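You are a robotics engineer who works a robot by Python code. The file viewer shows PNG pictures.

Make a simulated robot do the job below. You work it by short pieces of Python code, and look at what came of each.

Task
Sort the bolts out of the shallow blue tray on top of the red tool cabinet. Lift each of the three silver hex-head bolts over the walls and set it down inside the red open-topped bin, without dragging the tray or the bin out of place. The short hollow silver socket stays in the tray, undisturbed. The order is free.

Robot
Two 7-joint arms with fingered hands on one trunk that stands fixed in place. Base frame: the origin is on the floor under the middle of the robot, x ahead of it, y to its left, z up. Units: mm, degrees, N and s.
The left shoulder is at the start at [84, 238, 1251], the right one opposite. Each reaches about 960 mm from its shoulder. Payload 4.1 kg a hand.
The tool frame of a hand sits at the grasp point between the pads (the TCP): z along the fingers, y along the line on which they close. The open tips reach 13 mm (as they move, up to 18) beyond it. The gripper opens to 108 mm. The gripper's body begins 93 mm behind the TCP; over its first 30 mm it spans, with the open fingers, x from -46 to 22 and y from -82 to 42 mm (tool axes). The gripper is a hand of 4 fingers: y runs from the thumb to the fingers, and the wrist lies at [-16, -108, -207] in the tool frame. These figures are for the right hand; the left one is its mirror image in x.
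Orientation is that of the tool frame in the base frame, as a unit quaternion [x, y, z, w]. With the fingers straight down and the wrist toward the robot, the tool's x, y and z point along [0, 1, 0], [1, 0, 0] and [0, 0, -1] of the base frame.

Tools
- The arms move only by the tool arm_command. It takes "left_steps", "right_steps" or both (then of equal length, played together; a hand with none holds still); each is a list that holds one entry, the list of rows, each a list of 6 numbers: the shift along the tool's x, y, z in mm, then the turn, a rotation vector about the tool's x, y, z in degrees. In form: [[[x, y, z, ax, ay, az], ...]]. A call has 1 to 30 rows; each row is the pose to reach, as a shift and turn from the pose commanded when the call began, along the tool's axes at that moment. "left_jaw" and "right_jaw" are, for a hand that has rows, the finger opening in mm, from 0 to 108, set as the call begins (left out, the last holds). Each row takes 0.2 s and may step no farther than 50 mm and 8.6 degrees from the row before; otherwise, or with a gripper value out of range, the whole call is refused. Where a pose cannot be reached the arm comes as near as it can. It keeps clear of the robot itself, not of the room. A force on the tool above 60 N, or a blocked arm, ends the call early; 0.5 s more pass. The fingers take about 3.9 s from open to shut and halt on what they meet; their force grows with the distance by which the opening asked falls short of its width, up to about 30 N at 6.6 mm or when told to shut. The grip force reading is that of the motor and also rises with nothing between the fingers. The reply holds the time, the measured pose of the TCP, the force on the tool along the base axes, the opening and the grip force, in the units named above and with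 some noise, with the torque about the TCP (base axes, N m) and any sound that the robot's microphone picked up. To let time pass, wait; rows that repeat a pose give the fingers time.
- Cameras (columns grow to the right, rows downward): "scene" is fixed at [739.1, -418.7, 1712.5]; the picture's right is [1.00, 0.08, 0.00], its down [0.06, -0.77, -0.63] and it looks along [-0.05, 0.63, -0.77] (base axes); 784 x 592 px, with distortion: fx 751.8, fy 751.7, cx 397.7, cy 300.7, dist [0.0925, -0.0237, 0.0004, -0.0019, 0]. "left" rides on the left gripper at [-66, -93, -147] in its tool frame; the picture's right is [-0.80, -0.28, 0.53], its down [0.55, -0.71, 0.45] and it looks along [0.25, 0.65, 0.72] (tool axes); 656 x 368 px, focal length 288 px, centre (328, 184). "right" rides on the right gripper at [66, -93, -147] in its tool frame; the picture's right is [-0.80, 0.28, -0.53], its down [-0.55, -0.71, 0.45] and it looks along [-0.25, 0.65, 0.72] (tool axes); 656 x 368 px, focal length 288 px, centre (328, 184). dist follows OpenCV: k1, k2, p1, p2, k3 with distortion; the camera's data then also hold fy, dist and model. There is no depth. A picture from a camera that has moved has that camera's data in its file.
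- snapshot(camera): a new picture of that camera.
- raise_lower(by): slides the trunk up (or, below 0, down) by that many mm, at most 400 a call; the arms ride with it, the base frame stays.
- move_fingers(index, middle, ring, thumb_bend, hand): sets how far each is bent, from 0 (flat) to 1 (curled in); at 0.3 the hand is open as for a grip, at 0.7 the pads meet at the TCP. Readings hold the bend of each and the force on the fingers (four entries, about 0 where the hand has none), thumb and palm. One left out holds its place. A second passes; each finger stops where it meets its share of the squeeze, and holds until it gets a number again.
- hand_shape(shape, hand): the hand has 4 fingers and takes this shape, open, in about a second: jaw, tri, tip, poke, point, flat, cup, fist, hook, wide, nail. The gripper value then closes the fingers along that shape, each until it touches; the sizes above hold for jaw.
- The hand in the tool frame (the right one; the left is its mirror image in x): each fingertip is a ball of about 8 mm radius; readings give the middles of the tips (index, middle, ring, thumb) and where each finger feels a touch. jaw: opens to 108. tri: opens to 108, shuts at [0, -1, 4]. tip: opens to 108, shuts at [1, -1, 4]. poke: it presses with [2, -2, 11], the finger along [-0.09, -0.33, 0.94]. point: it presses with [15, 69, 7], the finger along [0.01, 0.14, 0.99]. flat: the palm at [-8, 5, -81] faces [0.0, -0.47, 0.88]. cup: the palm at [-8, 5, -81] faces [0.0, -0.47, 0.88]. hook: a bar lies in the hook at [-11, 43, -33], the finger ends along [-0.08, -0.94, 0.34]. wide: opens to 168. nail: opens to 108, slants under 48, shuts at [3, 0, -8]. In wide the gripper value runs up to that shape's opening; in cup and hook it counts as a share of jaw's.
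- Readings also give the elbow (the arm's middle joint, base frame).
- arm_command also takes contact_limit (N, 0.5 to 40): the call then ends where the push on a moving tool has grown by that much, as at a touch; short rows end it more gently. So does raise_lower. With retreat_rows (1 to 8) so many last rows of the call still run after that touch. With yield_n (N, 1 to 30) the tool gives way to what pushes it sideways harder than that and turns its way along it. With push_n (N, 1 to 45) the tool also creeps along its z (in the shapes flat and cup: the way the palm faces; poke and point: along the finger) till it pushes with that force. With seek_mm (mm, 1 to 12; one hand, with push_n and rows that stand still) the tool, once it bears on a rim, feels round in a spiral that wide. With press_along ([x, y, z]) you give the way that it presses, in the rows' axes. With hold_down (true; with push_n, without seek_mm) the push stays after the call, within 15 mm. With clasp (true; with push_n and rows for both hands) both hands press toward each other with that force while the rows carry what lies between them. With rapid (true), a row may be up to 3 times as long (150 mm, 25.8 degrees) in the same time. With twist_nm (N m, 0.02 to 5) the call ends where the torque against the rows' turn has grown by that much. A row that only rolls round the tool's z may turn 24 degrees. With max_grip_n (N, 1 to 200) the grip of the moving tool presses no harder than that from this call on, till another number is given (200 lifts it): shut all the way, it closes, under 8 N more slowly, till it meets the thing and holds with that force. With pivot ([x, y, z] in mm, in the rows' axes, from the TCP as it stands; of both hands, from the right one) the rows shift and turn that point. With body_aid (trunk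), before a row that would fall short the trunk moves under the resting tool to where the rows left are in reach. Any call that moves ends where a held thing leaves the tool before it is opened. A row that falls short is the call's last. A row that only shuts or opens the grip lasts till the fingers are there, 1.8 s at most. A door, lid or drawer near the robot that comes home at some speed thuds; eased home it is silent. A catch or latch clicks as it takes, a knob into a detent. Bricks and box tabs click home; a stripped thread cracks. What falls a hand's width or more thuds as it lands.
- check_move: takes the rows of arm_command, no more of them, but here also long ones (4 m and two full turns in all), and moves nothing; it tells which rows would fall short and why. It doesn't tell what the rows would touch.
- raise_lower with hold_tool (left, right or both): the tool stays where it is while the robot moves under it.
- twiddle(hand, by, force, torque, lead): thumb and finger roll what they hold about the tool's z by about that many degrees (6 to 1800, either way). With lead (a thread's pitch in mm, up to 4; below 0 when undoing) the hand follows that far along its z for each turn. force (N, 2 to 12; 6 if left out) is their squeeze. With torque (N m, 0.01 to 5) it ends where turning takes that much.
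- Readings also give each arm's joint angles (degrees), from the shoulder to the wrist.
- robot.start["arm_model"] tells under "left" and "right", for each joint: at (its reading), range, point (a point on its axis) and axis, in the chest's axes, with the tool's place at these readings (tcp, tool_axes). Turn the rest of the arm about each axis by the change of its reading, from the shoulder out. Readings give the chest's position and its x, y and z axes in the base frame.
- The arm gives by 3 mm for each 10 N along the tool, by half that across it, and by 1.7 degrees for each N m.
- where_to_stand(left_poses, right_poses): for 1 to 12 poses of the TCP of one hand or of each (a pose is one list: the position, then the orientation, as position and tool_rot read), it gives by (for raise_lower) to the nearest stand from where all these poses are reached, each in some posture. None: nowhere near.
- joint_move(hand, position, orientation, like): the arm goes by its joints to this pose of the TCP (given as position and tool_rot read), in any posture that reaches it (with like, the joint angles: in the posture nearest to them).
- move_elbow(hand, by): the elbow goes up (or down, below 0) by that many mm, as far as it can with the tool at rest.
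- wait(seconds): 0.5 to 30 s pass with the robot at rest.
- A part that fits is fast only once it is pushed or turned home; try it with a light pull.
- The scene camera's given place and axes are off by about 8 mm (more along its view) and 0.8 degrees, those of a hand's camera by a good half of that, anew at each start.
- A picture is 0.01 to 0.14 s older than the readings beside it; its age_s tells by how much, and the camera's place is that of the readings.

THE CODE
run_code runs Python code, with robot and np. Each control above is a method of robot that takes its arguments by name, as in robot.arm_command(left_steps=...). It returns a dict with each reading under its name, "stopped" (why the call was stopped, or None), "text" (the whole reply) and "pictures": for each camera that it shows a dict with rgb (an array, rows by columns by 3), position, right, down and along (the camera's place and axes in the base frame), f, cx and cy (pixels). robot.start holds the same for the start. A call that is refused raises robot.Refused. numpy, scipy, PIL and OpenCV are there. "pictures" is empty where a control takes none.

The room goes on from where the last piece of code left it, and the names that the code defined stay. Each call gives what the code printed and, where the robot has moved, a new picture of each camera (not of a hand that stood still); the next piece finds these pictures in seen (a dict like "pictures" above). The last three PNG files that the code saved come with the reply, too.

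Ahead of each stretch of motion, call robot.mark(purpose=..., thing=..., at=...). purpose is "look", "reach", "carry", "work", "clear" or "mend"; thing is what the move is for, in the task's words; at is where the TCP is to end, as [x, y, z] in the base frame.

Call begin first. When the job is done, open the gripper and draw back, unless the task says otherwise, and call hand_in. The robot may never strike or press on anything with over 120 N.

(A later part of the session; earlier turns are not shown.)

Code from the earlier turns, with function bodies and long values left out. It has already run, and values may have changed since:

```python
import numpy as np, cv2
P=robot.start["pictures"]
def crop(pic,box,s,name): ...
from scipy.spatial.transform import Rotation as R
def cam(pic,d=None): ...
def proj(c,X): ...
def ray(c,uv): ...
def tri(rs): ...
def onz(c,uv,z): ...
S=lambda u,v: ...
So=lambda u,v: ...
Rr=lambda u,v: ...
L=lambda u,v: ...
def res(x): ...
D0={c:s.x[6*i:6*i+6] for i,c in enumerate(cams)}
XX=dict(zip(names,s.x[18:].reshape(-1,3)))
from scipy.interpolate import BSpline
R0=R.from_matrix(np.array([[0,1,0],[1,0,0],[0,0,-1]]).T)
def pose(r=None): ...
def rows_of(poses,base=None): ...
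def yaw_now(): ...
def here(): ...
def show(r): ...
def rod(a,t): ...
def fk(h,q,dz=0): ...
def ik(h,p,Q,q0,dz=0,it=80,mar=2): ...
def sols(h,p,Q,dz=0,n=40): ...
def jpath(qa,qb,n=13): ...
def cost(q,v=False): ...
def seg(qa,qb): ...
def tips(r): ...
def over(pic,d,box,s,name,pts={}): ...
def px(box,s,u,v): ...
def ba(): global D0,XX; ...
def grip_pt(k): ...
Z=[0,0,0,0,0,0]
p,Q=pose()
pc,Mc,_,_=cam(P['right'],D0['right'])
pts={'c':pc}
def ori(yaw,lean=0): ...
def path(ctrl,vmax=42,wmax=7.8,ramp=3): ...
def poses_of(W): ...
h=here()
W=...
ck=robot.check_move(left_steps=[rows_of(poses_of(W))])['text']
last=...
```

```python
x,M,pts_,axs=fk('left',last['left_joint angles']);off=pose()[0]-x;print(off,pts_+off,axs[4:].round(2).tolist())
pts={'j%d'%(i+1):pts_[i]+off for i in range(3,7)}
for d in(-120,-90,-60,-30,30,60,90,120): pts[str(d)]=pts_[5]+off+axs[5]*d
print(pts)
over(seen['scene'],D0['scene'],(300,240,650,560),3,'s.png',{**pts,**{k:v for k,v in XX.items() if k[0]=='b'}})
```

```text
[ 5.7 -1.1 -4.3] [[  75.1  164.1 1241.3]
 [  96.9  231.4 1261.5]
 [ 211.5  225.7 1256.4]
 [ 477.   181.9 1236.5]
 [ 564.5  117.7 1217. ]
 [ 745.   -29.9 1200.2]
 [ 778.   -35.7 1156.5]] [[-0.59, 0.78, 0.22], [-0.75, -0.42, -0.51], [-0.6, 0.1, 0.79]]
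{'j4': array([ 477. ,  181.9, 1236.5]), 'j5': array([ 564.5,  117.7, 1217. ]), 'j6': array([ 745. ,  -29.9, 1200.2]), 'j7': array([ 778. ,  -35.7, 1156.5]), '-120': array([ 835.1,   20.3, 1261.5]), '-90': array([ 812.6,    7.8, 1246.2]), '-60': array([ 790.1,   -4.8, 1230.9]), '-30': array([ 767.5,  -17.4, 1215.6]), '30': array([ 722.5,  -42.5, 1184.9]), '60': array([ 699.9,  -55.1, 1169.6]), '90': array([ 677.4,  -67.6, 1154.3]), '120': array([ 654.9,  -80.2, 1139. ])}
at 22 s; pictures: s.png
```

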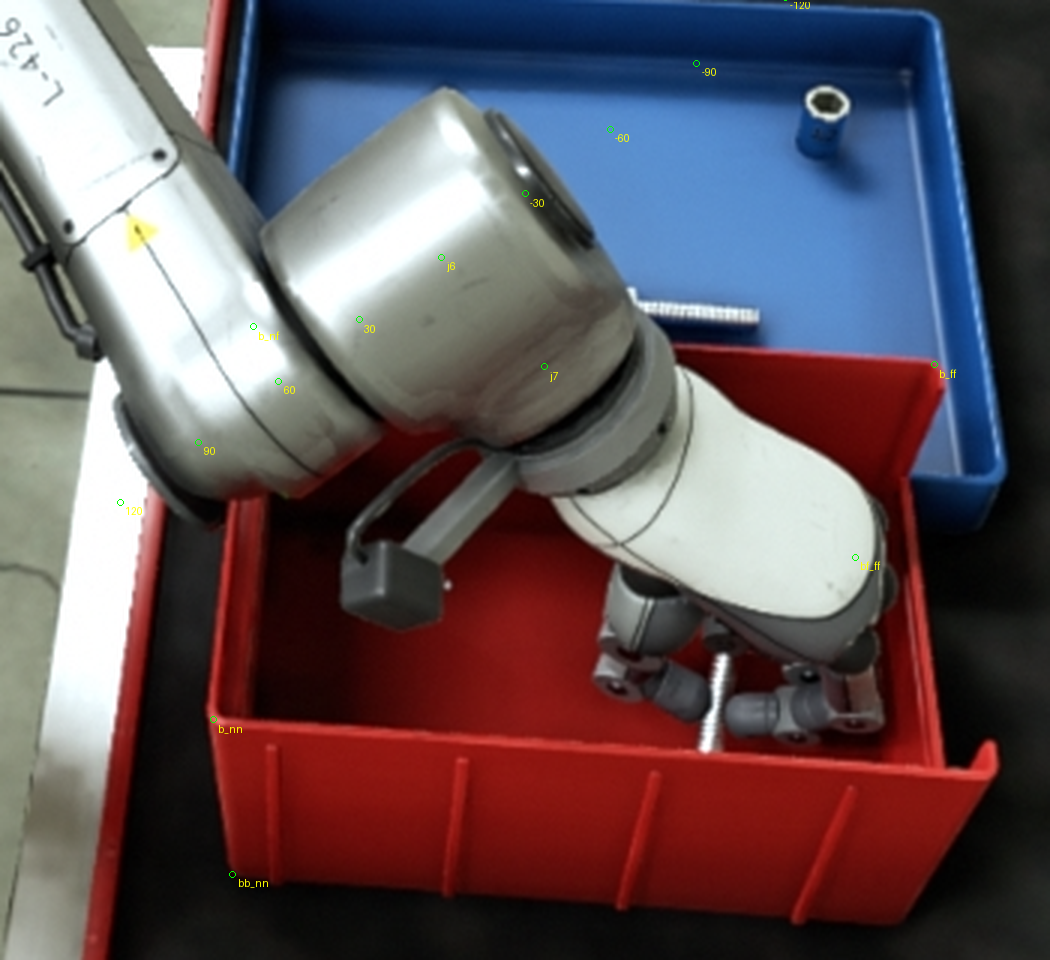

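```python
def ori(yaw,lean=0,pitch=0): return R.from_euler('z',yaw,degrees=True)*R0*R.from_euler('y',lean,degrees=True)*R.from_euler('x',pitch,degrees=True)
def cyl(a,b,r):
    d=(b-a)/np.linalg.norm(b-a);u=np.cross(d,[.1,.2,1]);u/=np.linalg.norm(u);v=np.cross(d,u)
    return np.array([a+(b-a)*t+r*(np.cos(f)*u+np.sin(f)*v) for t in np.linspace(0,1,9) for f in np.linspace(0,6.28,20)])
WALLS=[([682,-124,963],[700,26,1088]),([682,-126,963],[916,-119,1088]),([682,18,963],[916,28,1088]),([908,-124,963],[920,26,1025])]
def dist(X): return min(np.linalg.norm(np.maximum(0,np.maximum(np.array(a)-X,X-np.array(b))),axis=1).min() for a,b in WALLS)
def clear(p,Q,q0_):
    q,e,pt=ik('left',np.array(p)-off,Q,q0_);_,_,pt,ax=fk('left',q);pt=pt+off
    parts={'j6':cyl(pt[5]-35*ax[5],pt[5]+105*ax[5],35),'fore':cyl(pt[4],pt[5]+75*ax[5],35),'j7':cyl(pt[5],pt[6]-35*ax[6],36),
     'cam':cyl(p+Q.apply([-66,-93,-147]),p+Q.apply([-74,-113,-169]),14),
     'hand':p+Q.apply([[x,y,z] for x in(-22,46) for y,z in((42,-93),(42,-123),(-82,-123),(-60,-93),(50,-40),(-50,-30))])}
    return {k:round(dist(v)) for k,v in parts.items()},round(e,3),q
qn=last['left_joint angles']
for p_,o_ in [([850,-66,966],(-10,0,0)),([846,-68,966],(-10,0,6)),([846,-72,966],(-12,-4,5)),([842,-72,966],(-15,-4,7)),([812,-72,966],(-15,-4,7)),([782,-72,966],(-15,-4,7)),([782,-72,966],(-15,-4,12))]:
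    print(p_,o_,*clear(np.array(p_,float),ori(*o_),qn),robot.check_move(left_steps=[rows_of([(p_,ori(*o_))])])['text'].split('\n')[0])
```

```text
[850, -66, 966] (-10, 0, 0) {'j6': 2, 'fore': 14, 'j7': 25, 'cam': 15, 'hand': 1} 0.0 [ 86.5  11.7 -88.3  47.8  65.3 -50.6  56.7] every row is in reach
[846, -68, 966] (-10, 0, 6) {'j6': 26, 'fore': 35, 'j7': 31, 'cam': 25, 'hand': 1} 0.0 [ 88.3   5.1 -86.   33.6  76.6 -54.3  43.1] every row is in reach
[846, -72, 966] (-12, -4, 5) {'j6': 26, 'fore': 34, 'j7': 22, 'cam': 29, 'hand': 0} 0.001 [ 87.1   8.4 -84.4  38.7  76.6 -51.4  43.6] every row is in reach
[842, -72, 966] (-15, -4, 7) {'j6': 37, 'fore': 45, 'j7': 22, 'cam': 33, 'hand': 1} 0.0 [ 87.8   6.4 -83.1  33.9  81.5 -52.6  35.2] every row is in reach
[812, -72, 966] (-15, -4, 7) {'j6': 30, 'fore': 36, 'j7': 22, 'cam': 33, 'hand': 14} 0.001 [ 86.3  15.5 -84.7  54.9  73.3 -53.9  50. ] every row is in reach
[782, -72, 966] (-15, -4, 7) {'j6': 40, 'fore': 43, 'j7': 19, 'cam': 31, 'hand': 14} 0.0 [ 85.5  20.3 -85.4  67.   68.3 -55.5  58.7] every row is in reach
[782, -72, 966] (-15, -4, 12) {'j6': 46, 'fore': 48, 'j7': 26, 'cam': 38, 'hand': 13} 0.0 [ 86.6  17.1 -83.8  59.6  76.  -58.9  50.9] every row is in reach
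at 22 s; pictures: scene
```

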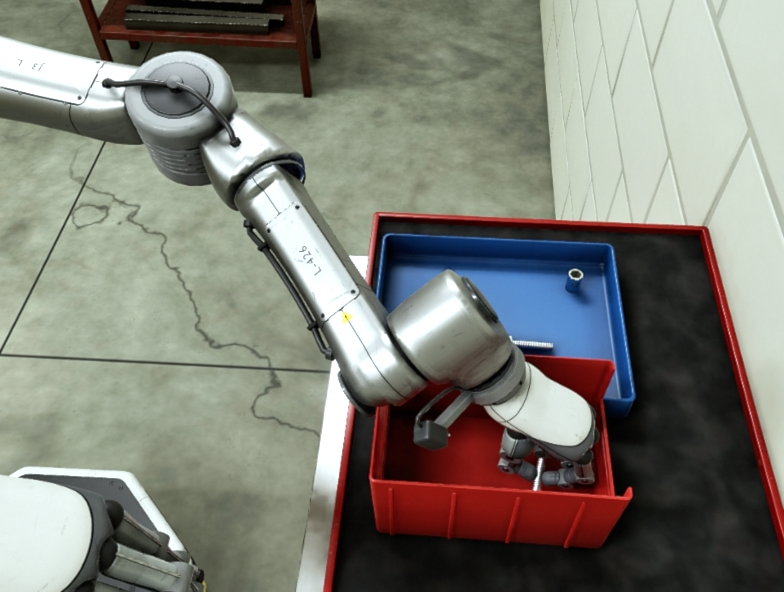

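```python
def path(ctrl,vmax=42,wmax=7.8,ramp=3):
    c=np.array([list(a)+[0]*(6-len(a)) for a in ctrl],float);n=len(c);k=min(2,n-1)
    t=np.r_[np.zeros(k),np.linspace(0,1,n-k+1),np.ones(k)]
    Zs=BSpline(t,c,k)(np.linspace(0,1,800))
    d=np.diff(Zs,axis=0); w=np.maximum(np.linalg.norm(d[:,:3],axis=1)/vmax,np.linalg.norm(d[:,3:],axis=1)/wmax)
    s=np.r_[0,np.cumsum(w)];N=2
    while True:
        i=np.arange(N); v=np.minimum(1,np.minimum(i+.8,N-i-.2)/ramp)
        if v.sum()>=s[-1]: break
        N+=1
    u=np.cumsum(v)/v.sum()*s[-1]
    return np.array([np.interp(u,s,Zs[:,j]) for j in range(6)]).T
def here():
    p,Q=pose();a=(R0.inv()*Q).as_euler('ZYX',degrees=True);return [*p,-a[0],a[1],a[2]]
print(here(),clear(np.array([837,-68,965.]),ori(-12,0,6),qn))
W=path([here(),[837,-68,982,-12,0,6],[837,-68,964,-12,0,6]],vmax=4.5,wmax=2,ramp=2)
robot.mark(purpose="carry",thing="first silver hex-head bolt into the red bin",at=[837,-68,967])
last=robot.arm_command(left_steps=[rows_of(poses_of(W))],contact_limit=2.5);show(last);print(last.get('left_touch'))
```

```text
[np.float64(850.2), np.float64(-64.5), np.float64(994.0), np.float64(-10.13943464175003), np.float64(0.08785187546085198), np.float64(-0.07353450290672611)] ({'j6': 23, 'fore': 32, 'j7': 29, 'cam': 24, 'hand': 9}, np.float64(0.0), array([ 87.7,   9. , -86.4,  42. ,  74.3, -54.4,  46.3]))
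stopped stopped in row 9 (left hand): the force on the tool changed by as much as was asked; the commanded pose now lies on the row's line, as far along as the tool got
clock 23.9
left_position [836.7, -69.6, 966.9]
left_tool_rot [0.777, 0.628, -0.032, -0.037]
left_force [-0.3, 0.1, 0.3]
left_moment [0.0, -0.01, -0.03]
left_width 4.0
left_gripper_force 5.9
left_finger forces [4.6, 0.0, 0.0, 0.0, 5.0, 0.0]
left_fingertips [[-2.5, 8.7, -8.3], [8.3, -3.0, -62.8], [27.5, -4.1, -71.2], [-2.3, -9.8, -8.8]]
left_joint angles [87.3, 9.6, -85.3, 43.2, 72.6, -54.5, 47.1]
left_elbow [465.0, 159.2, 1225.1]
chest position [5.6, -2.2, 1244.9]
[[-3.4, 4.0, -5.8], None, None, [-2.5, -4.5, -5.7]]
at 24 s; pictures: scene, left
```

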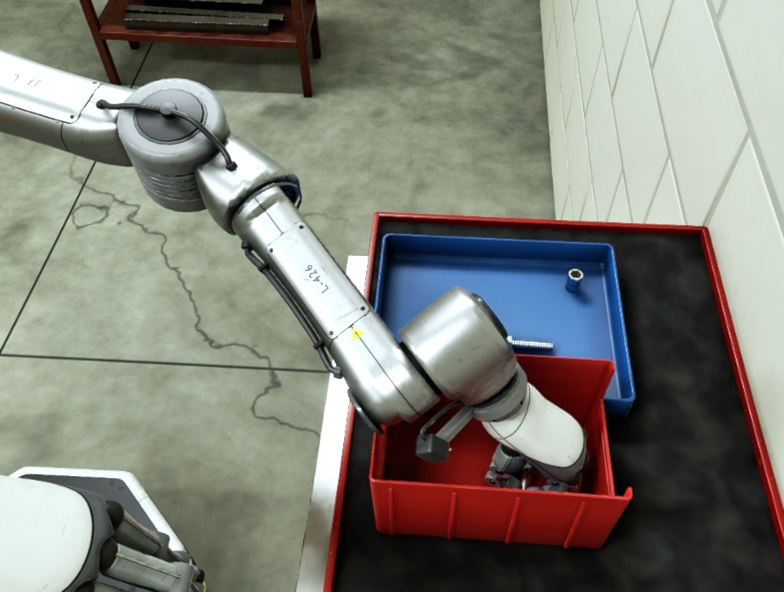

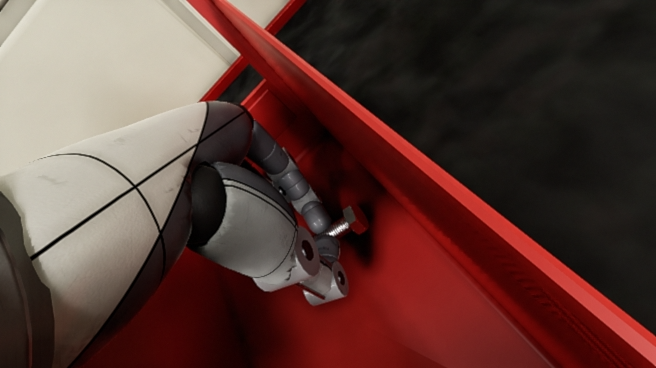

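```python
HP=np.array([[x,y,z] for x in np.linspace(-22,46,5) for y,z in((42,-93),(42,-123),(-82,-123),(-60,-93),(48,-40),(46,-65),(0,-45),(20,-38))]+[[x,y,z] for x in(-12,0,12) for y,z in[(-55,-25),(-55,-55),(-40,-10),(-20,1),(-10,1),(0,1),(10,1),(20,2),(35,-4),(55,-20),(55,-35)]],float)
BP=np.array([[x,0,z] for x in np.linspace(-30,35,8) for z in(3,20)],float)
def handclear(W,bolt=False): return [round(dist(p+Q.apply(np.vstack([HP,BP]) if bolt else HP))) for p,Q in poses_of(W)]
gC=grip_pt('C');print(gC)
robot.mark(purpose="clear",thing="first silver hex-head bolt",at=[830,-68,1100])
h=here();h[2]+=2
last=robot.arm_command(left_steps=[rows_of(poses_of(np.array([h])))],left_jaw=22);show(last)
h=here()
W=path([h,[h[0],h[1],1020,*h[3:]],[822,-66,1135,-16,0,2],[757,106,1135,-82],[757,102,1050,-90],[gC[0]+1,gC[1],988,-90]],vmax=38,ramp=3)
print(len(W),handclear(W))
ck=robot.check_move(left_steps=[rows_of(poses_of(W))])['text'];print(ck)
if ck.startswith('every row') and last['left_width']>18 and min(handclear(W))>=6:
    robot.mark(purpose="reach",thing="second silver hex-head bolt",at=[757,100.5,965])
    last=robot.arm_command(left_steps=[rows_of(poses_of(W))]);show(last)
    T=tips(last);pic=last['pictures']['left']
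    over(pic,D0['left'],(280,135,410,305),7,'l.png',{**XX,'i':T[0],'t':T[3],'g':gC})
```

```text
[756.4 100.5 972.3]
stopped None
clock 24.6
left_position [835.9, -68.3, 968.6]
left_tool_rot [0.777, 0.628, -0.032, -0.037]
left_force [0.2, 0.2, 0.1]
left_moment [0.01, -0.01, 0.0]
left_width 7.2
left_gripper_force 0.1
left_finger forces [0.0, 0.0, 0.1, 0.1, 0.0, 0.0]
left_fingertips [[-3.4, 11.2, -8.2], [8.3, -3.0, -62.8], [27.5, -4.1, -71.2], [-1.9, -12.3, -8.3]]
left_joint angles [87.4, 9.9, -85.2, 43.9, 72.4, -54.6, 47.5]
left_elbow [468.5, 158.8, 1228.0]
chest position [5.7, -2.2, 1244.9]
18 [12, 14, 18, 27, 44, 52, 46, 45, 45, 44, 43, 45, 45, 31, 19, 18, 18, 18]
every row is in reach
left fingertips at the last pose, as now bent (base frame): [[755.0, 84.0, 997.0], [766.0, 103.0, 1050.0], [784.0, 105.0, 1058.0], [756.0, 116.0, 998.0]]
at 25 s; pictures: scene, left
```

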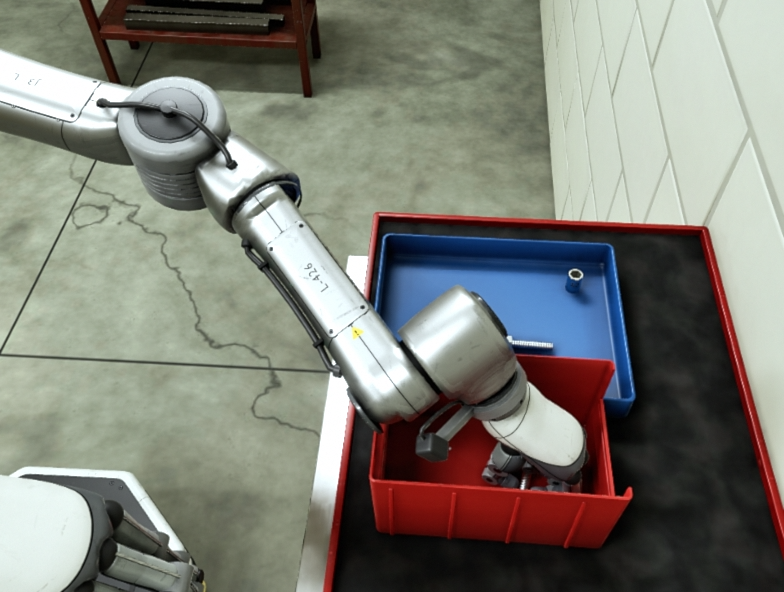

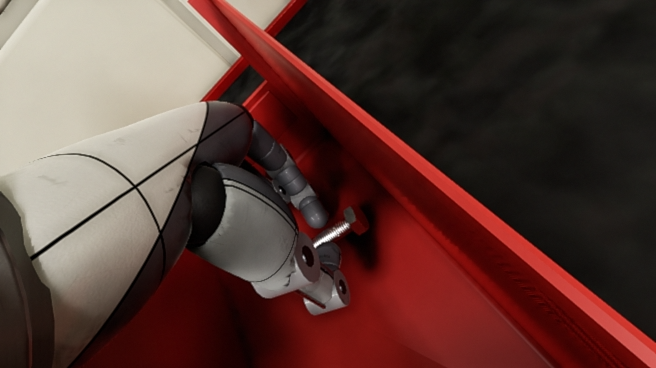

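```python
robot.mark(purpose="reach",thing="second silver hex-head bolt",at=[757,100.5,965])
last=robot.arm_command(left_steps=[rows_of(poses_of(W))]);show(last)
T=tips(last);pic=robot.snapshot(camera='left')['pictures']['left']
over(pic,D0['left'],(280,135,410,305),7,'l.png',{**XX,'i':T[0],'t':T[3],'g':gC})
```

```text
stopped None
clock 29.0
left_position [756.4, 100.9, 990.8]
left_tool_rot [1.0, 0.001, -0.004, 0.001]
left_force [0.9, 0.1, -0.4]
left_moment [-0.01, 0.02, 0.0]
left_width 22.5
left_gripper_force 0.0
left_finger forces [0.0, 0.0, 0.0, 0.0, 0.0, 0.0]
left_fingertips [[-2.3, 19.0, -7.1], [8.9, -3.5, -50.8], [27.3, -7.0, -59.4], [-0.9, -19.4, -8.9]]
left_joint angles [75.7, 35.8, -60.5, 61.7, 109.2, -71.4, -55.1]
left_elbow [454.0, 352.4, 1215.2]
chest position [6.1, -1.4, 1246.1]
at 29 s; pictures: scene, left, l.png
```

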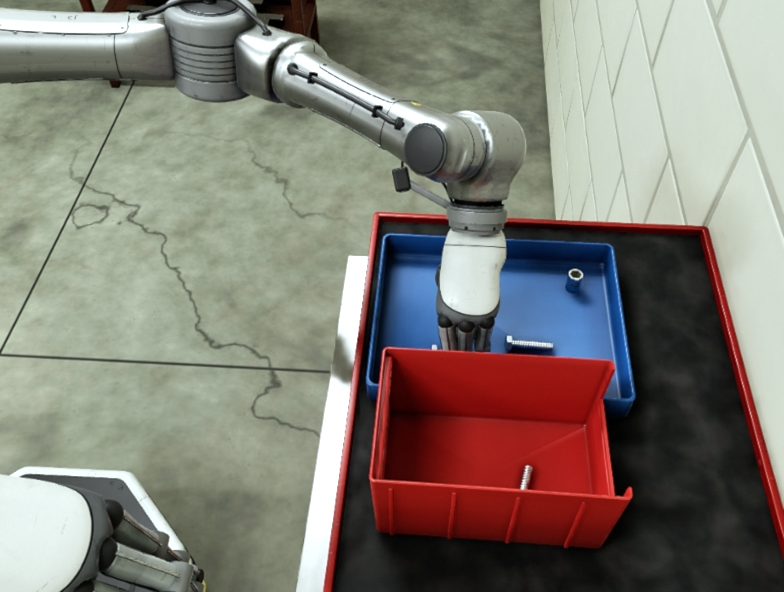

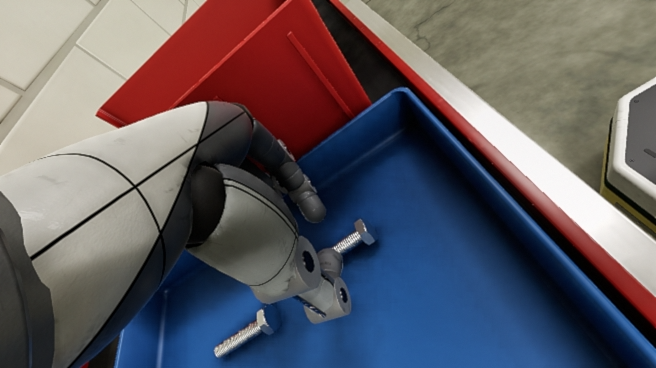

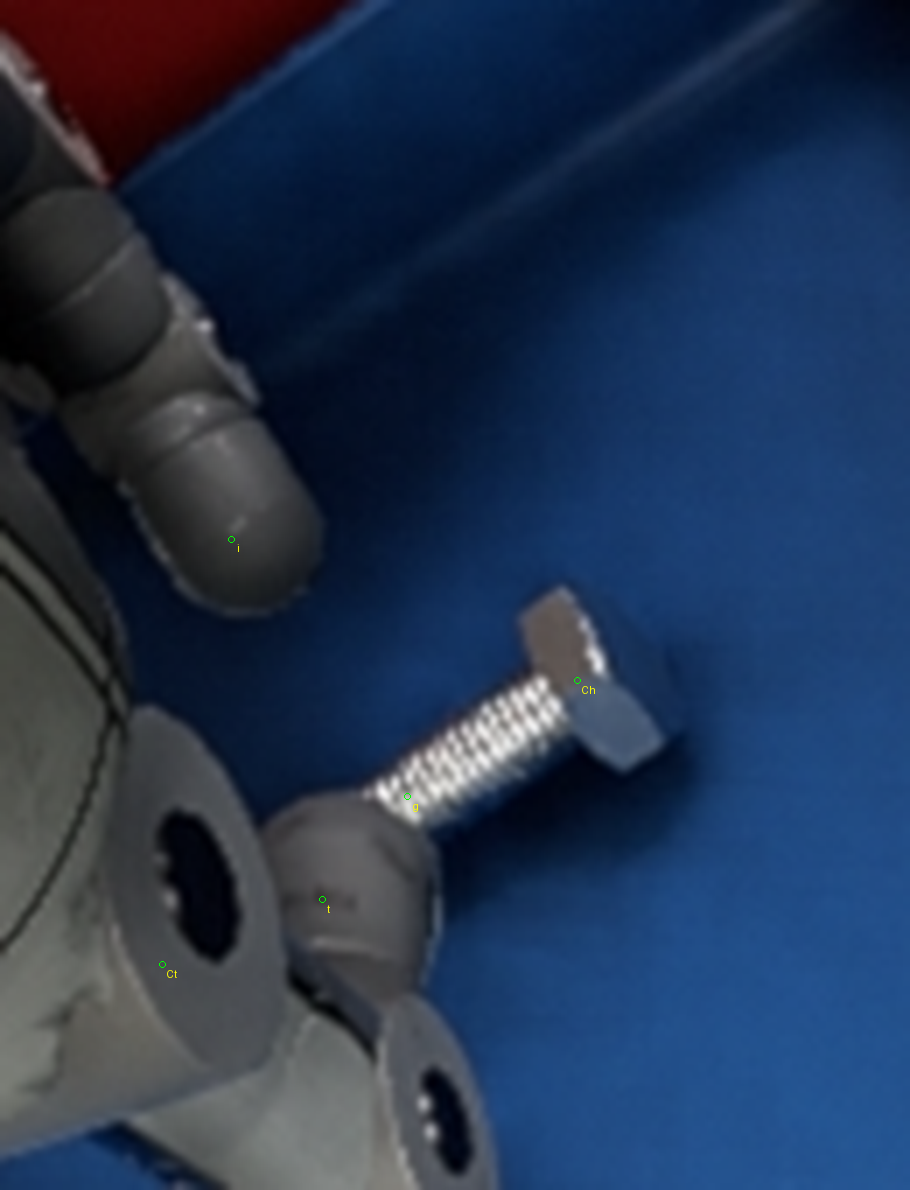

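```python
picB=pic
robot.mark(purpose="reach",thing="second silver hex-head bolt",at=[756.5,101,965])
W=path([here(),[756.5,101.2,967.5,-90]],vmax=5,ramp=1)
last=robot.arm_command(left_steps=[rows_of(poses_of(W))],contact_limit=4);print(last['stopped'],last['left_position'],last['left_force'])
last=robot.arm_command(left_steps=[[Z]*2],push_n=3);print(last['stopped'],last['left_position'],last['left_force'])
if last['left_position'][2]<966.3:
    last=robot.arm_command(left_steps=[[Z]],left_jaw=0,max_grip_n=6,push_n=3);show(last);print(last.get('left_touch'))
over(picB,D0['left'],(195,290,295,368),9,'l.png',XX)
```

```text
None [757.5, 101.0, 965.5] [0.3, 1.0, -0.3]
None [758.3, 99.2, 964.0] [-0.8, -0.6, 4.4]
stopped None
clock 33.6
left_position [756.1, 101.0, 964.0]
left_tool_rot [1.0, 0.001, -0.001, -0.001]
left_force [0.1, -0.3, 1.7]
left_moment [0.0, -0.02, -0.01]
left_width 7.6
left_gripper_force 6.7
left_finger forces [5.0, 0.1, 0.1, 0.0, 4.7, 0.1]
left_fingertips [[-2.9, 11.9, -7.9], [8.7, -4.3, -56.5], [27.1, -6.7, -65.2], [-2.6, -10.5, -9.4]]
left_joint angles [73.8, 34.6, -60.5, 61.0, 107.7, -69.8, -56.4]
left_elbow [454.6, 348.8, 1202.3]
chest position [6.0, -1.5, 1246.1]
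[[-2.8, 5.9, -6.6], None, None, [-1.8, -4.3, -7.7]]
at 34 s; pictures: scene, left, l.png
```

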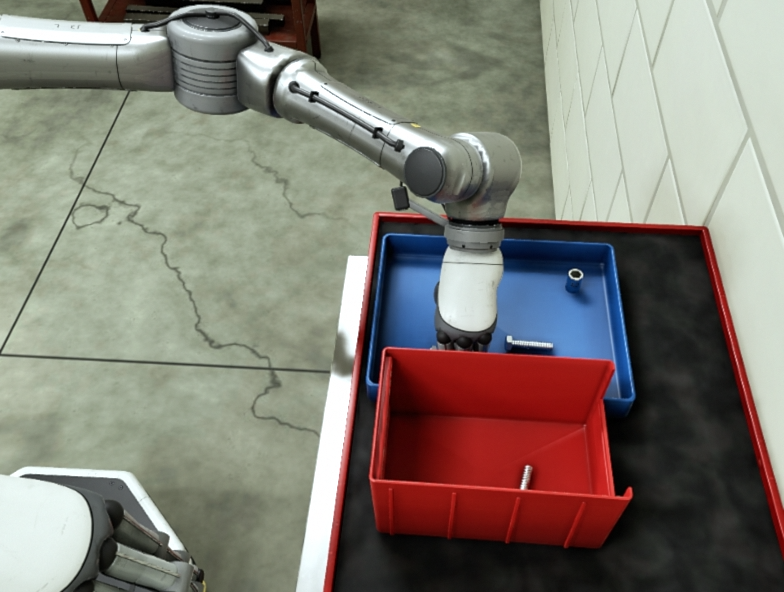

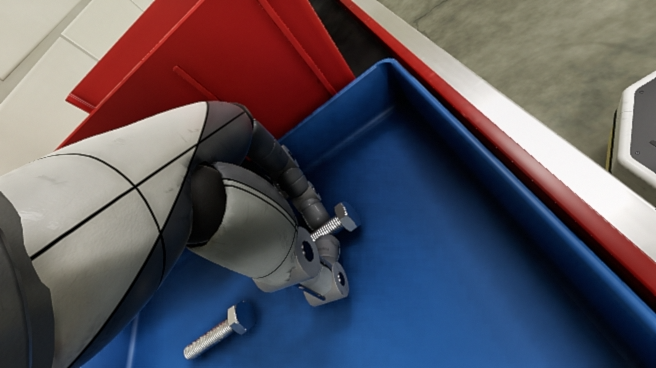

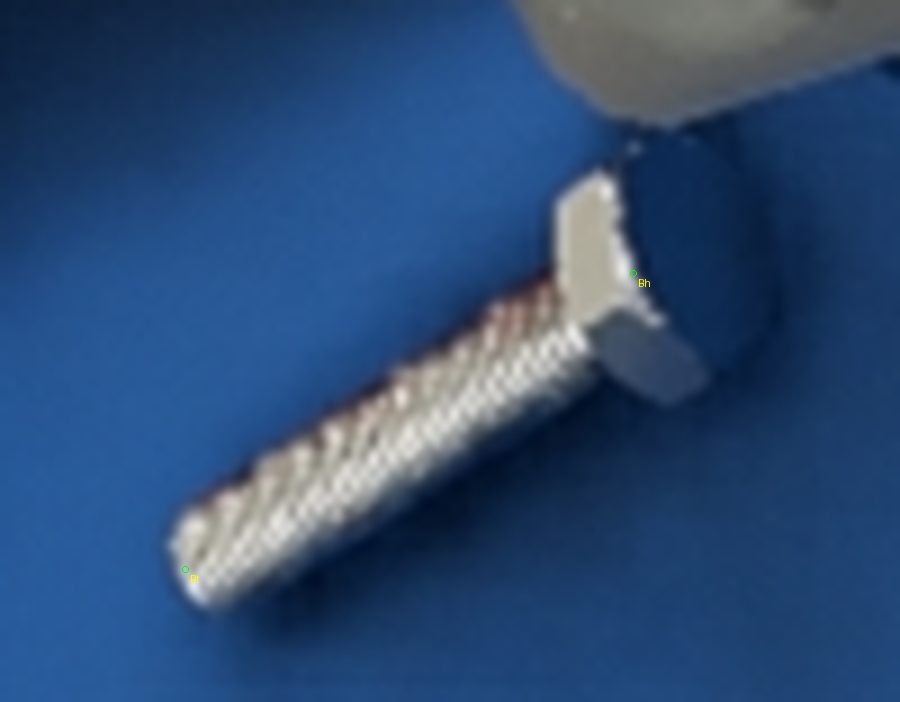

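```python
qb=[87.3, 9.6, -85.3, 43.2, 72.6, -54.5, 47.1]
for w in [[792,-80,966,-12,0,6],[792,-80,966,-12,-3,6],[792,-78,966,-15,-3,5],[772,-40,966,0,4,10],[772,-45,966,0,0,8],[768,-45,966,-5,2,10]]:
    print(w,*clear(np.array(w[:3],float),ori(*w[3:]),qb),handclear(np.array([w],float)))
e2=[792,-79,980,-13,-3,6]
h=here()
W=path([h,[h[0],h[1]+2,1050,-90],[h[0]+2,h[1]+4,1155,-80],[792,-79,1150,-18,-1,2],[792,-79,1070,*e2[3:]],e2],vmax=34,ramp=4)
print(len(W),handclear(W,True));q=last['left_joint angles']
for w in W:
    c,e,q=clear(w[:3],ori(*w[3:]),q)
print(c,q)
print(robot.check_move(left_steps=[rows_of(poses_of(W))])['text'])
```

```text
[792, -80, 966, -12, 0, 6] {'j6': 35, 'fore': 38, 'j7': 22, 'cam': 26, 'hand': 6} 0.0 [ 87.   16.4 -87.3  62.3  66.3 -57.9  61.3] [6]
[792, -80, 966, -12, -3, 6] {'j6': 35, 'fore': 38, 'j7': 23, 'cam': 29, 'hand': 8} 0.0 [ 86.1  17.6 -86.   63.3  66.8 -56.2  61.4] [8]
[792, -78, 966, -15, -3, 5] {'j6': 34, 'fore': 37, 'j7': 22, 'cam': 27, 'hand': 8} 0.0 [ 85.7  18.8 -86.   64.9  66.2 -54.5  59.3] [8]
[772, -40, 966, 0, 4, 10] {'j6': 46, 'fore': 49, 'j7': 11, 'cam': 25, 'hand': 14} 0.0 [ 87.8  19.2 -88.4  67.5  66.7 -68.6  72.5] [14]
[772, -45, 966, 0, 0, 8] {'j6': 46, 'fore': 51, 'j7': 6, 'cam': 28, 'hand': 14} 0.0 [ 86.6  21.4 -87.8  71.4  63.8 -65.4  76.3] [14]
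[768, -45, 966, -5, 2, 10] {'j6': 48, 'fore': 52, 'j7': 9, 'cam': 28, 'hand': 14} 0.0 [ 87.   20.8 -87.5  70.   66.7 -65.6  69.1] [14]
21 [18, 18, 19, 19, 21, 44, 57, 51, 44, 44, 44, 43, 46, 47, 20, 11, 9, 9, 9, 9, 9]
{'j6': 48, 'fore': 51, 'j7': 30, 'cam': 43, 'hand': 8} [ 87.4  18.5 -86.   64.2  68.4 -56.4  60.2]
every row is in reach
left fingertips at the last pose, as now bent (base frame): [[803.0, -85.0, 986.0], [797.0, -69.0, 1035.0], [799.0, -51.0, 1043.0], [783.0, -79.0, 989.0]]
at 34 s; pictures: scene
```

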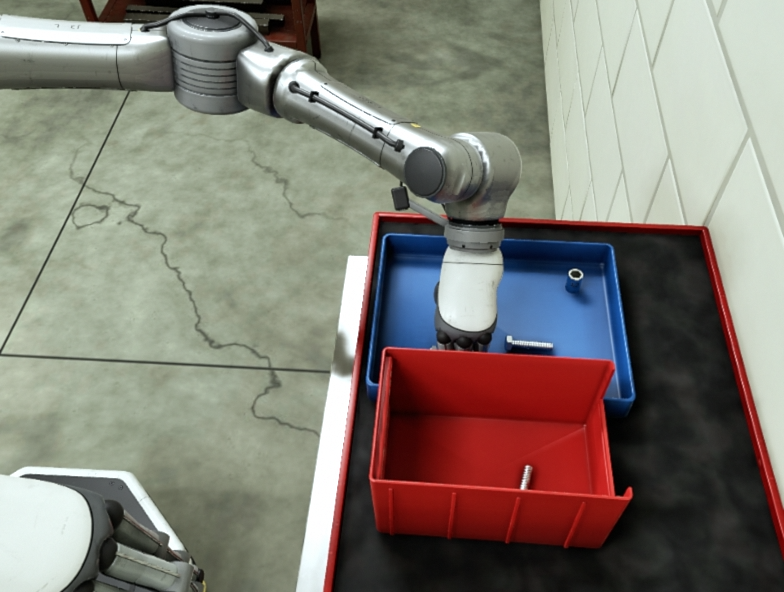

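```python
e2=[792,-77,984,-13,-3,6]
W=path([h,[h[0],h[1]+2,1050,-90],[h[0]+2,h[1]+4,1155,-80],[792,-75,1150,-18,-1,2],[792,-76,1070,*e2[3:]],e2],vmax=34,ramp=4)
robot.mark(purpose="carry",thing="second silver hex-head bolt into the red bin",at=[792,-77,967])
last=robot.arm_command(left_steps=[rows_of(poses_of(W))]);print(last['stopped'],last['left_position'],last['left_force'],last['left_joint angles'],last.get('left_touch'))
c=clear(np.array([792,-77,965.]),ori(*e2[3:]),last['left_joint angles'])[0];print(c)
if last['stopped'] is None and min(c['j6'],c['fore'])>15:
    W=path([here(),[792,-77,964,*e2[3:]]],vmax=4,ramp=1)
    last=robot.arm_command(left_steps=[rows_of(poses_of(W))],contact_limit=2.5);show(last);print(last.get('left_touch'))
```

```text
stopped in row 5 (left hand): the held thing left the tool; the commanded pose is now the measured one [757.1, 102.9, 1041.8] [-0.6, 0.9, -0.1] [78.5, 38.3, -59.1, 64.9, 109.4, -73.4, -50.7] None
{'j6': 35, 'fore': 37, 'j7': 23, 'cam': 28, 'hand': 10}
at 35 s; pictures: scene, left
```

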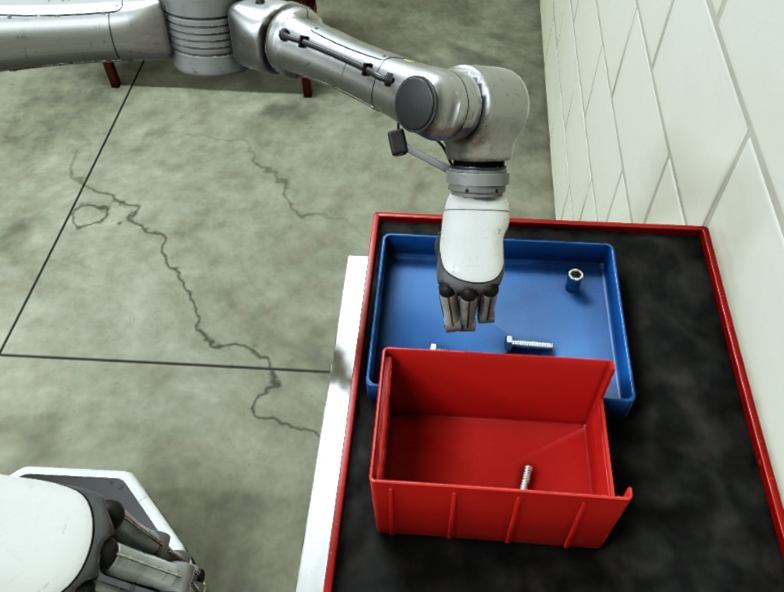

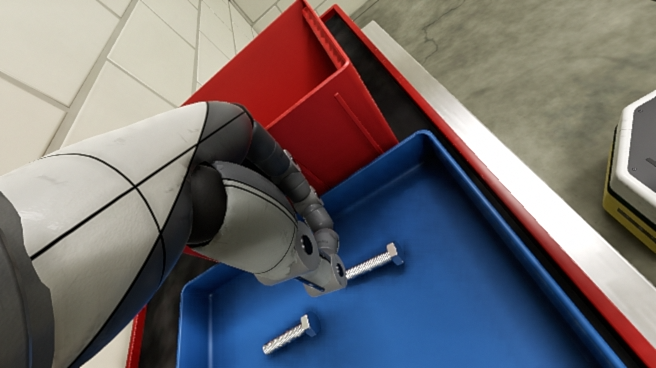

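```python
print(last['text'])
pic=robot.snapshot(camera='left')['pictures']['left'];picC=pic
T=tips(last)
over(pic,D0['left'],(295,195,415,305),9,'l.png',{**XX,'i':T[0],'t':T[3]})
picR=robot.snapshot(camera='right')['pictures']['right']
over(picR,D0['right'],(40,0,130,60),10,'r.png',XX)
```

```text
clock: 35.1
left_position: [757.1, 102.9, 1041.8]
left_tool_rot: [1.0, 0.011, 0.0, -0.001]
left_force: [-0.6, 0.9, -0.1]
left_moment: [0.03, 0.03, 0.02]
left_width: 0.0
left_gripper_force: 2.7
left_shape: nail
left_bend: [0.73, 0.93, 0.95, 0.28]
left_finger forces: [0.1, 0.0, 0.0, 0.0, 0.0, 0.0]
left_fingertips: [[-3.8, 6.3, -6.9], [9.4, -4.3, -52.9], [27.4, -8.2, -59.9], [-2.6, -6.1, -9.1]]
left_joint angles: [78.5, 38.3, -59.1, 64.9, 109.4, -73.4, -50.7]
left_elbow: [453.3, 359.8, 1243.2]
right_position: [518.0, -264.3, 1207.0]
right_tool_rot: [0.708, 0.707, -0.002, -0.001]
right_force: [-0.5, 0.1, -0.5]
right_moment: [0.02, 0.02, -0.01]
right_width: 107.9
right_gripper_force: 0.0
right_shape: jaw
right_bend: [0.3, 0.3, 0.3, 0.3]
right_finger forces: [0.1, 0.0, 0.0, 0.0, 0.0, 0.0]
right_fingertips: [[9.1, 61.0, 3.9], [-10.6, 61.1, 3.6], [-27.9, 61.5, -0.3], [-7.3, -61.2, 1.3]]
right_joint angles: [66.4, 82.9, -37.7, 142.9, 77.0, -90.3, 75.4]
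right_elbow: [259.8, -573.6, 1313.8]
left joints allow a turn about the tool's z of: [20.0, -200.0]
trunk travel left (down, up): [-753.0, 187.0]
chest position: [5.0, -1.7, 1246.8]
chest axes: [[1.0, 0.0, -0.0046], [0.0, 1.0, 0.0008], [0.0046, -0.0008, 1.0]]
stopped in row 5 (left hand): the held thing left the tool; the commanded pose is now the measured one
at 35 s; pictures: l.png, r.png
```

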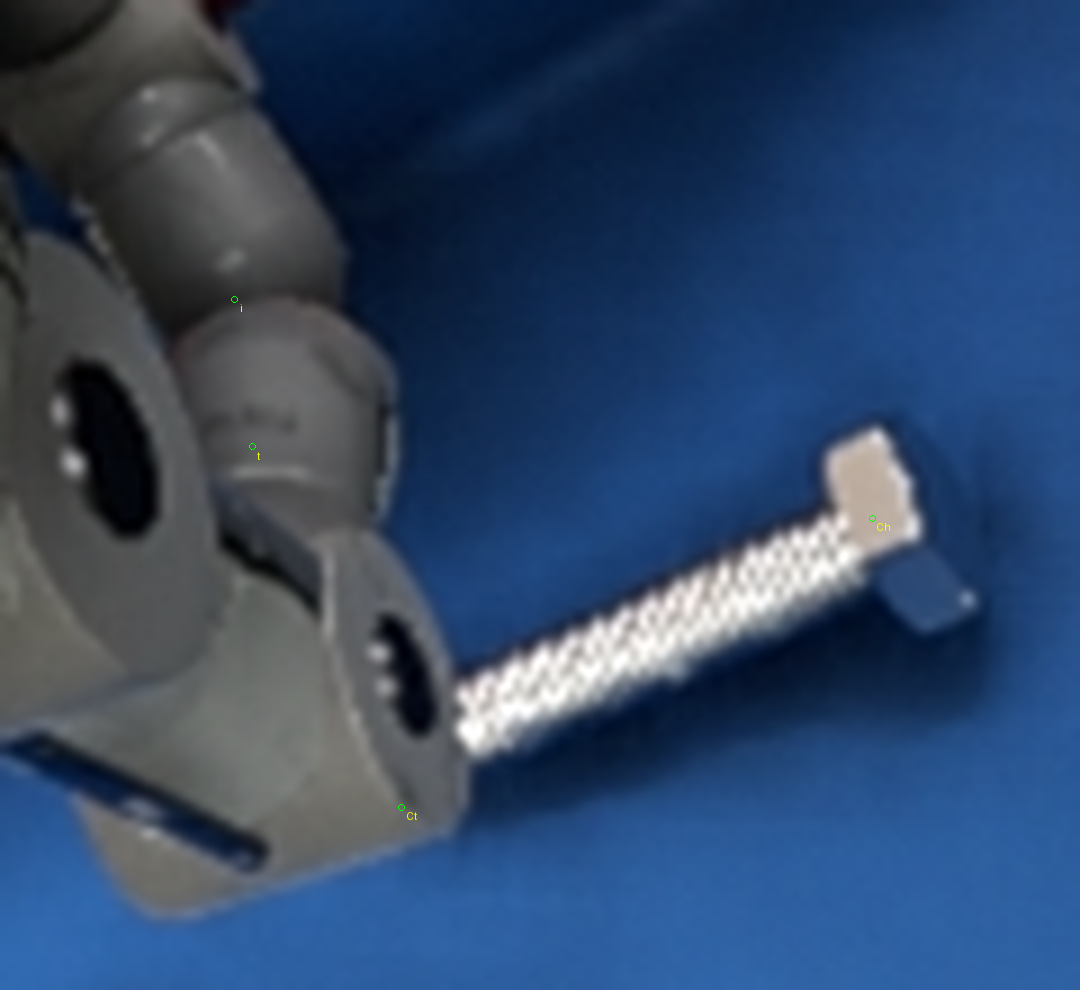

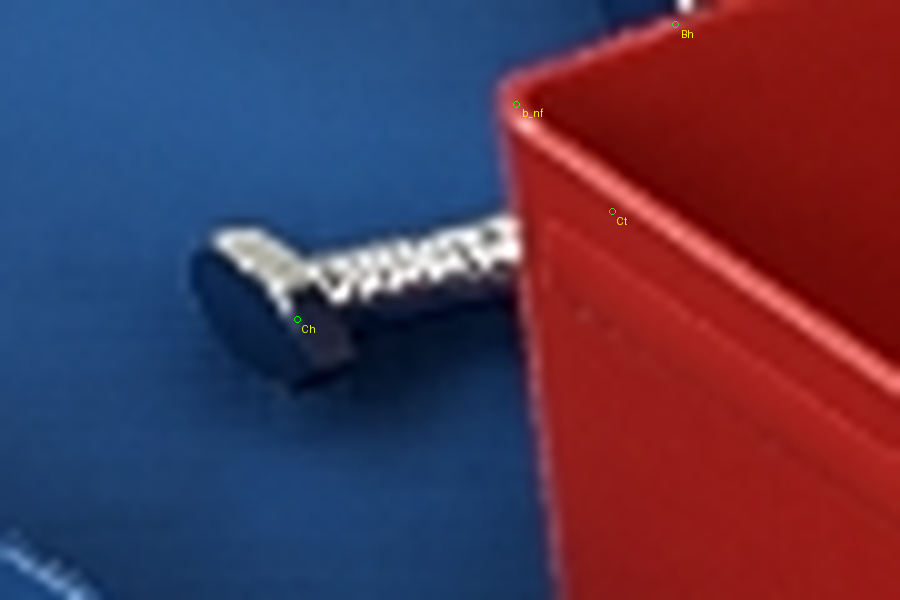

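```python
c=cam(picC,D0['left'])
hC=onz(c,px((295,195),9,903,527),973.5);sC=onz(c,px((295,195),9,470,724),970.3)
dC=(sC-hC)/np.linalg.norm(sC-hC);ang=np.degrees(np.arctan2(dC[1],dC[0]));print(hC,sC,ang)
tC=hC+dC*21;print(tC)
oC=[-90+ang,0,-3]
W=path([here(),[tC[0],tC[1],1000,*oC],[tC[0],tC[1],982,*oC]],vmax=11,ramp=2);print(len(W),handclear(W))
robot.mark(purpose="mend",thing="second silver hex-head bolt",at=[float(tC[0]),float(tC[1]),964])
last=robot.arm_command(left_steps=[rows_of(poses_of(W))],left_jaw=20);print(last['stopped'],last['left_position'],last['left_width'])
W=path([here(),[tC[0],tC[1],967,*oC]],vmax=5,ramp=1)
last=robot.arm_command(left_steps=[rows_of(poses_of(W))],contact_limit=4);print(last['stopped'],last['left_position'],last['left_force'])
last=robot.arm_command(left_steps=[[Z]*3],push_n=4.5);show(last);print(last.get('left_touch'))
```

```text
[733.3 102.1 973.5] [779.7  97.3 970.3] -5.835931332960777
[754.1  99.9 972.1]
7 [20, 19, 18, 18, 17, 17, 17]
None [753.5, 100.6, 981.6] 19.3
None [752.9, 100.4, 968.6] [-0.1, -0.3, -0.6]
stopped None
clock 39.2
left_position [752.2, 98.4, 963.9]
left_tool_rot [0.998, -0.051, -0.002, 0.025]
left_force [1.0, 0.6, 4.2]
left_moment [0.02, 0.01, -0.02]
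left_width 20.5
left_gripper_force 0.1
left_finger forces [1.1, 0.0, 0.0, 0.0, 3.5, 0.1]
left_fingertips [[-1.6, 18.6, -6.4], [9.9, -4.2, -50.6], [27.4, -8.2, -59.9], [-0.7, -17.9, -9.3]]
left_joint angles [72.9, 32.5, -56.2, 56.0, 109.5, -75.2, -65.3]
left_elbow [457.2, 333.0, 1192.9]
chest position [3.9, -1.3, 1245.5]
[[-6.1, 14.9, 0.6], None, None, [-6.4, -13.6, 0.5]]
at 39 s; pictures: scene, left
```

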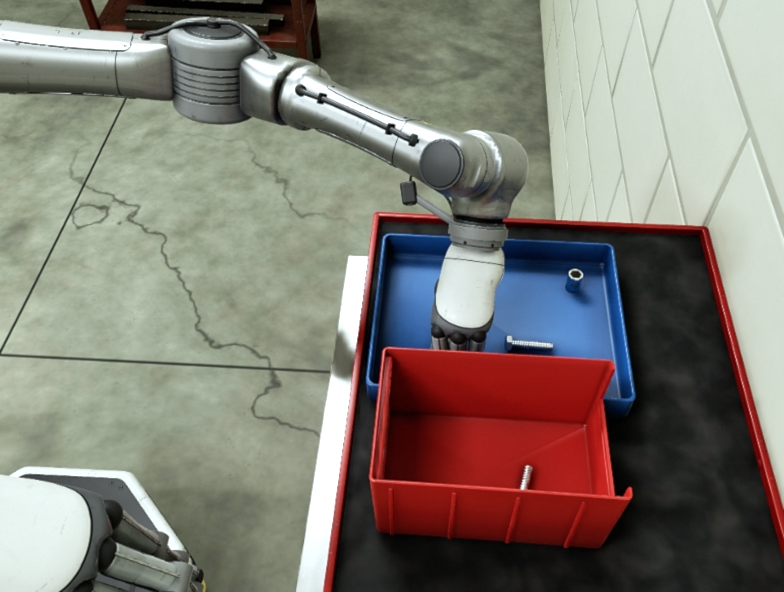

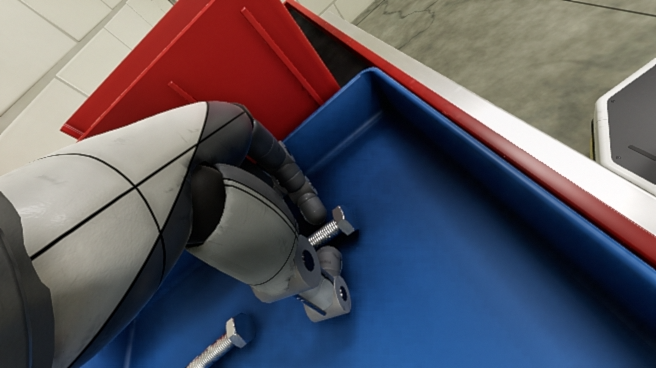

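```python
last=robot.arm_command(left_steps=[[Z]*3],left_jaw=0,max_grip_n=7,push_n=4);show(last);print(last.get('left_touch'))
sn=robot.snapshot(camera='left');print(sn['text'])
over(sn['pictures']['left'],D0['left'],(280,180,380,280),9,'l.png')
```

```text
stopped None
clock 41.1
left_position [752.4, 98.1, 963.4]
left_tool_rot [0.998, -0.051, -0.002, 0.025]
left_force [0.2, -0.1, 3.1]
left_moment [-0.01, -0.01, 0.0]
left_width 7.0
left_gripper_force 6.8
left_finger forces [8.8, 0.0, 0.0, 0.1, 5.9, 0.0]
left_fingertips [[-2.4, 10.4, -8.1], [8.5, -5.0, -60.7], [27.0, -6.7, -67.7], [-1.6, -10.6, -8.4]]
left_joint angles [72.9, 32.4, -56.2, 55.8, 109.6, -75.2, -65.4]
left_elbow [455.4, 333.6, 1195.7]
chest position [4.0, -1.4, 1245.4]
[[-4.5, 4.9, -4.4], None, None, [-1.4, -4.9, -8.4]]
taken
at 41 s; pictures: scene, left, l.png
```

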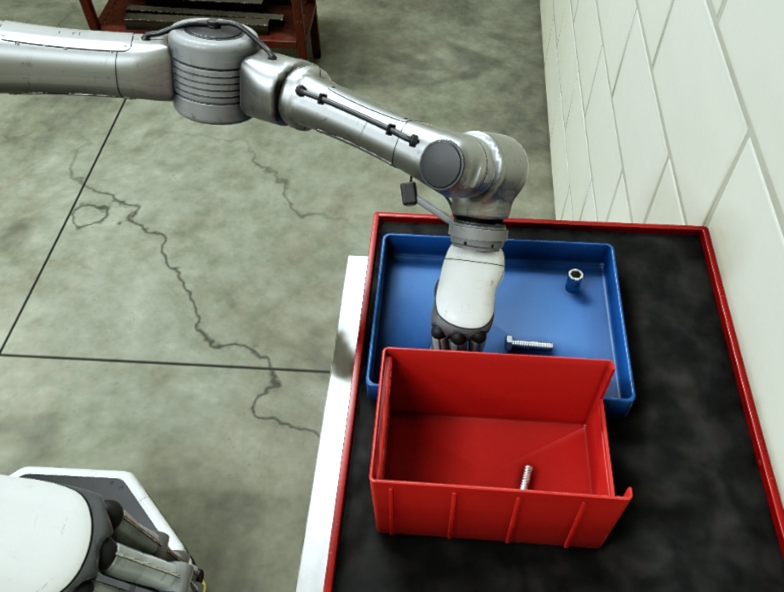

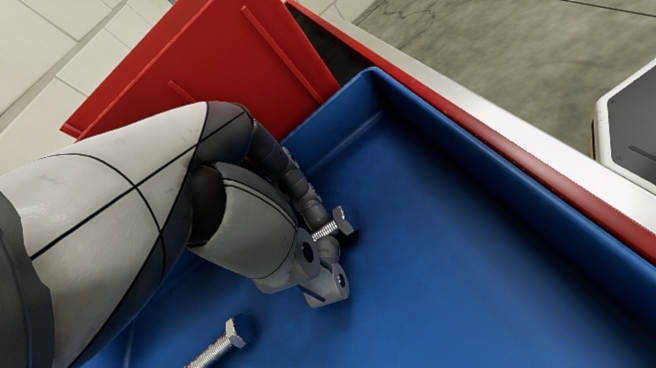

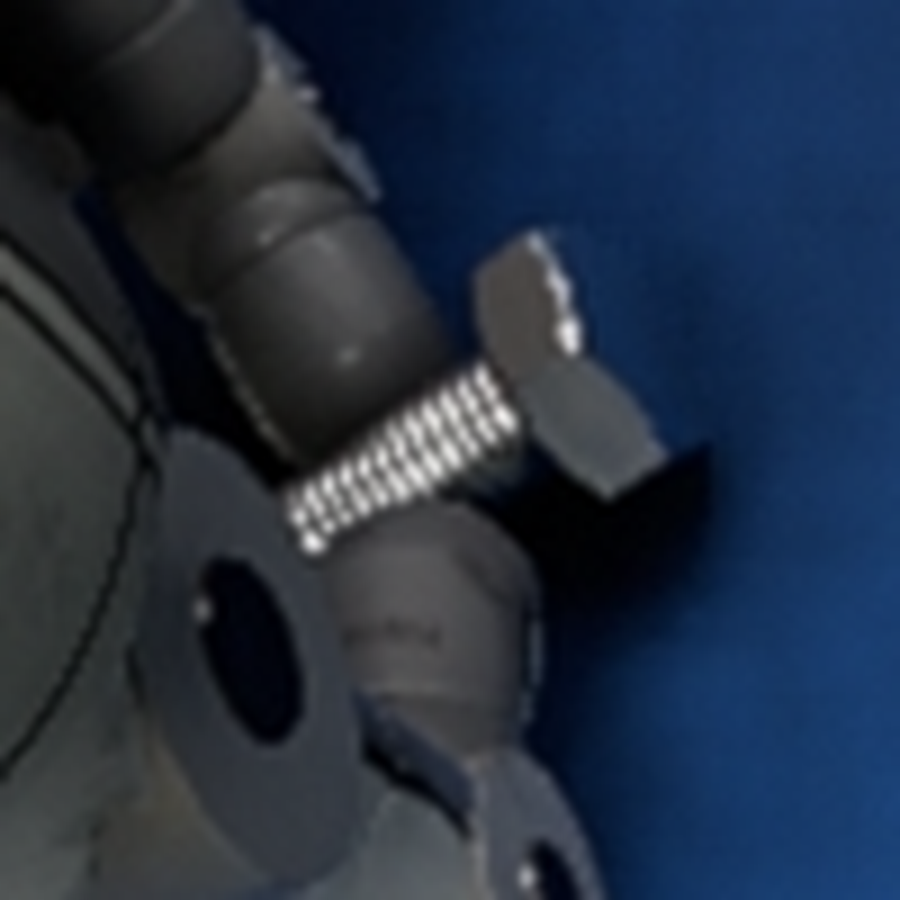

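```python
robot.mark(purpose="carry",thing="second silver hex-head bolt into the red bin",at=[792,-77,967])
h=np.array(here())
W=np.array([h+[0,0.05*z,z,0,0,0] for z in (3,8,15,23,31)])
last=robot.arm_command(left_steps=[rows_of(poses_of(W))]);show(last);print(last.get('left_touch'))
sn=robot.snapshot(camera='left')
over(sn['pictures']['left'],D0['left'],(280,180,380,280),9,'l.png')
```

```text
stopped None
clock 42.6
left_position [752.7, 100.6, 993.8]
left_tool_rot [0.998, -0.051, -0.002, 0.025]
left_force [-0.4, 0.0, -1.1]
left_moment [-0.02, -0.03, -0.03]
left_width 6.6
left_gripper_force 6.5
left_finger forces [5.0, 0.0, 0.1, 0.0, 5.0, 0.1]
left_fingertips [[-2.4, 10.4, -8.1], [8.6, -3.2, -62.8], [27.1, -4.2, -71.2], [-1.6, -10.6, -8.4]]
left_joint angles [74.3, 34.0, -55.2, 58.1, 109.8, -76.7, -62.9]
left_elbow [456.8, 341.8, 1205.3]
chest position [4.4, -1.2, 1245.4]
[[-2.7, 4.9, -8.3], None, None, [-2.0, -4.6, -8.8]]
at 43 s; pictures: scene, left, l.png
```

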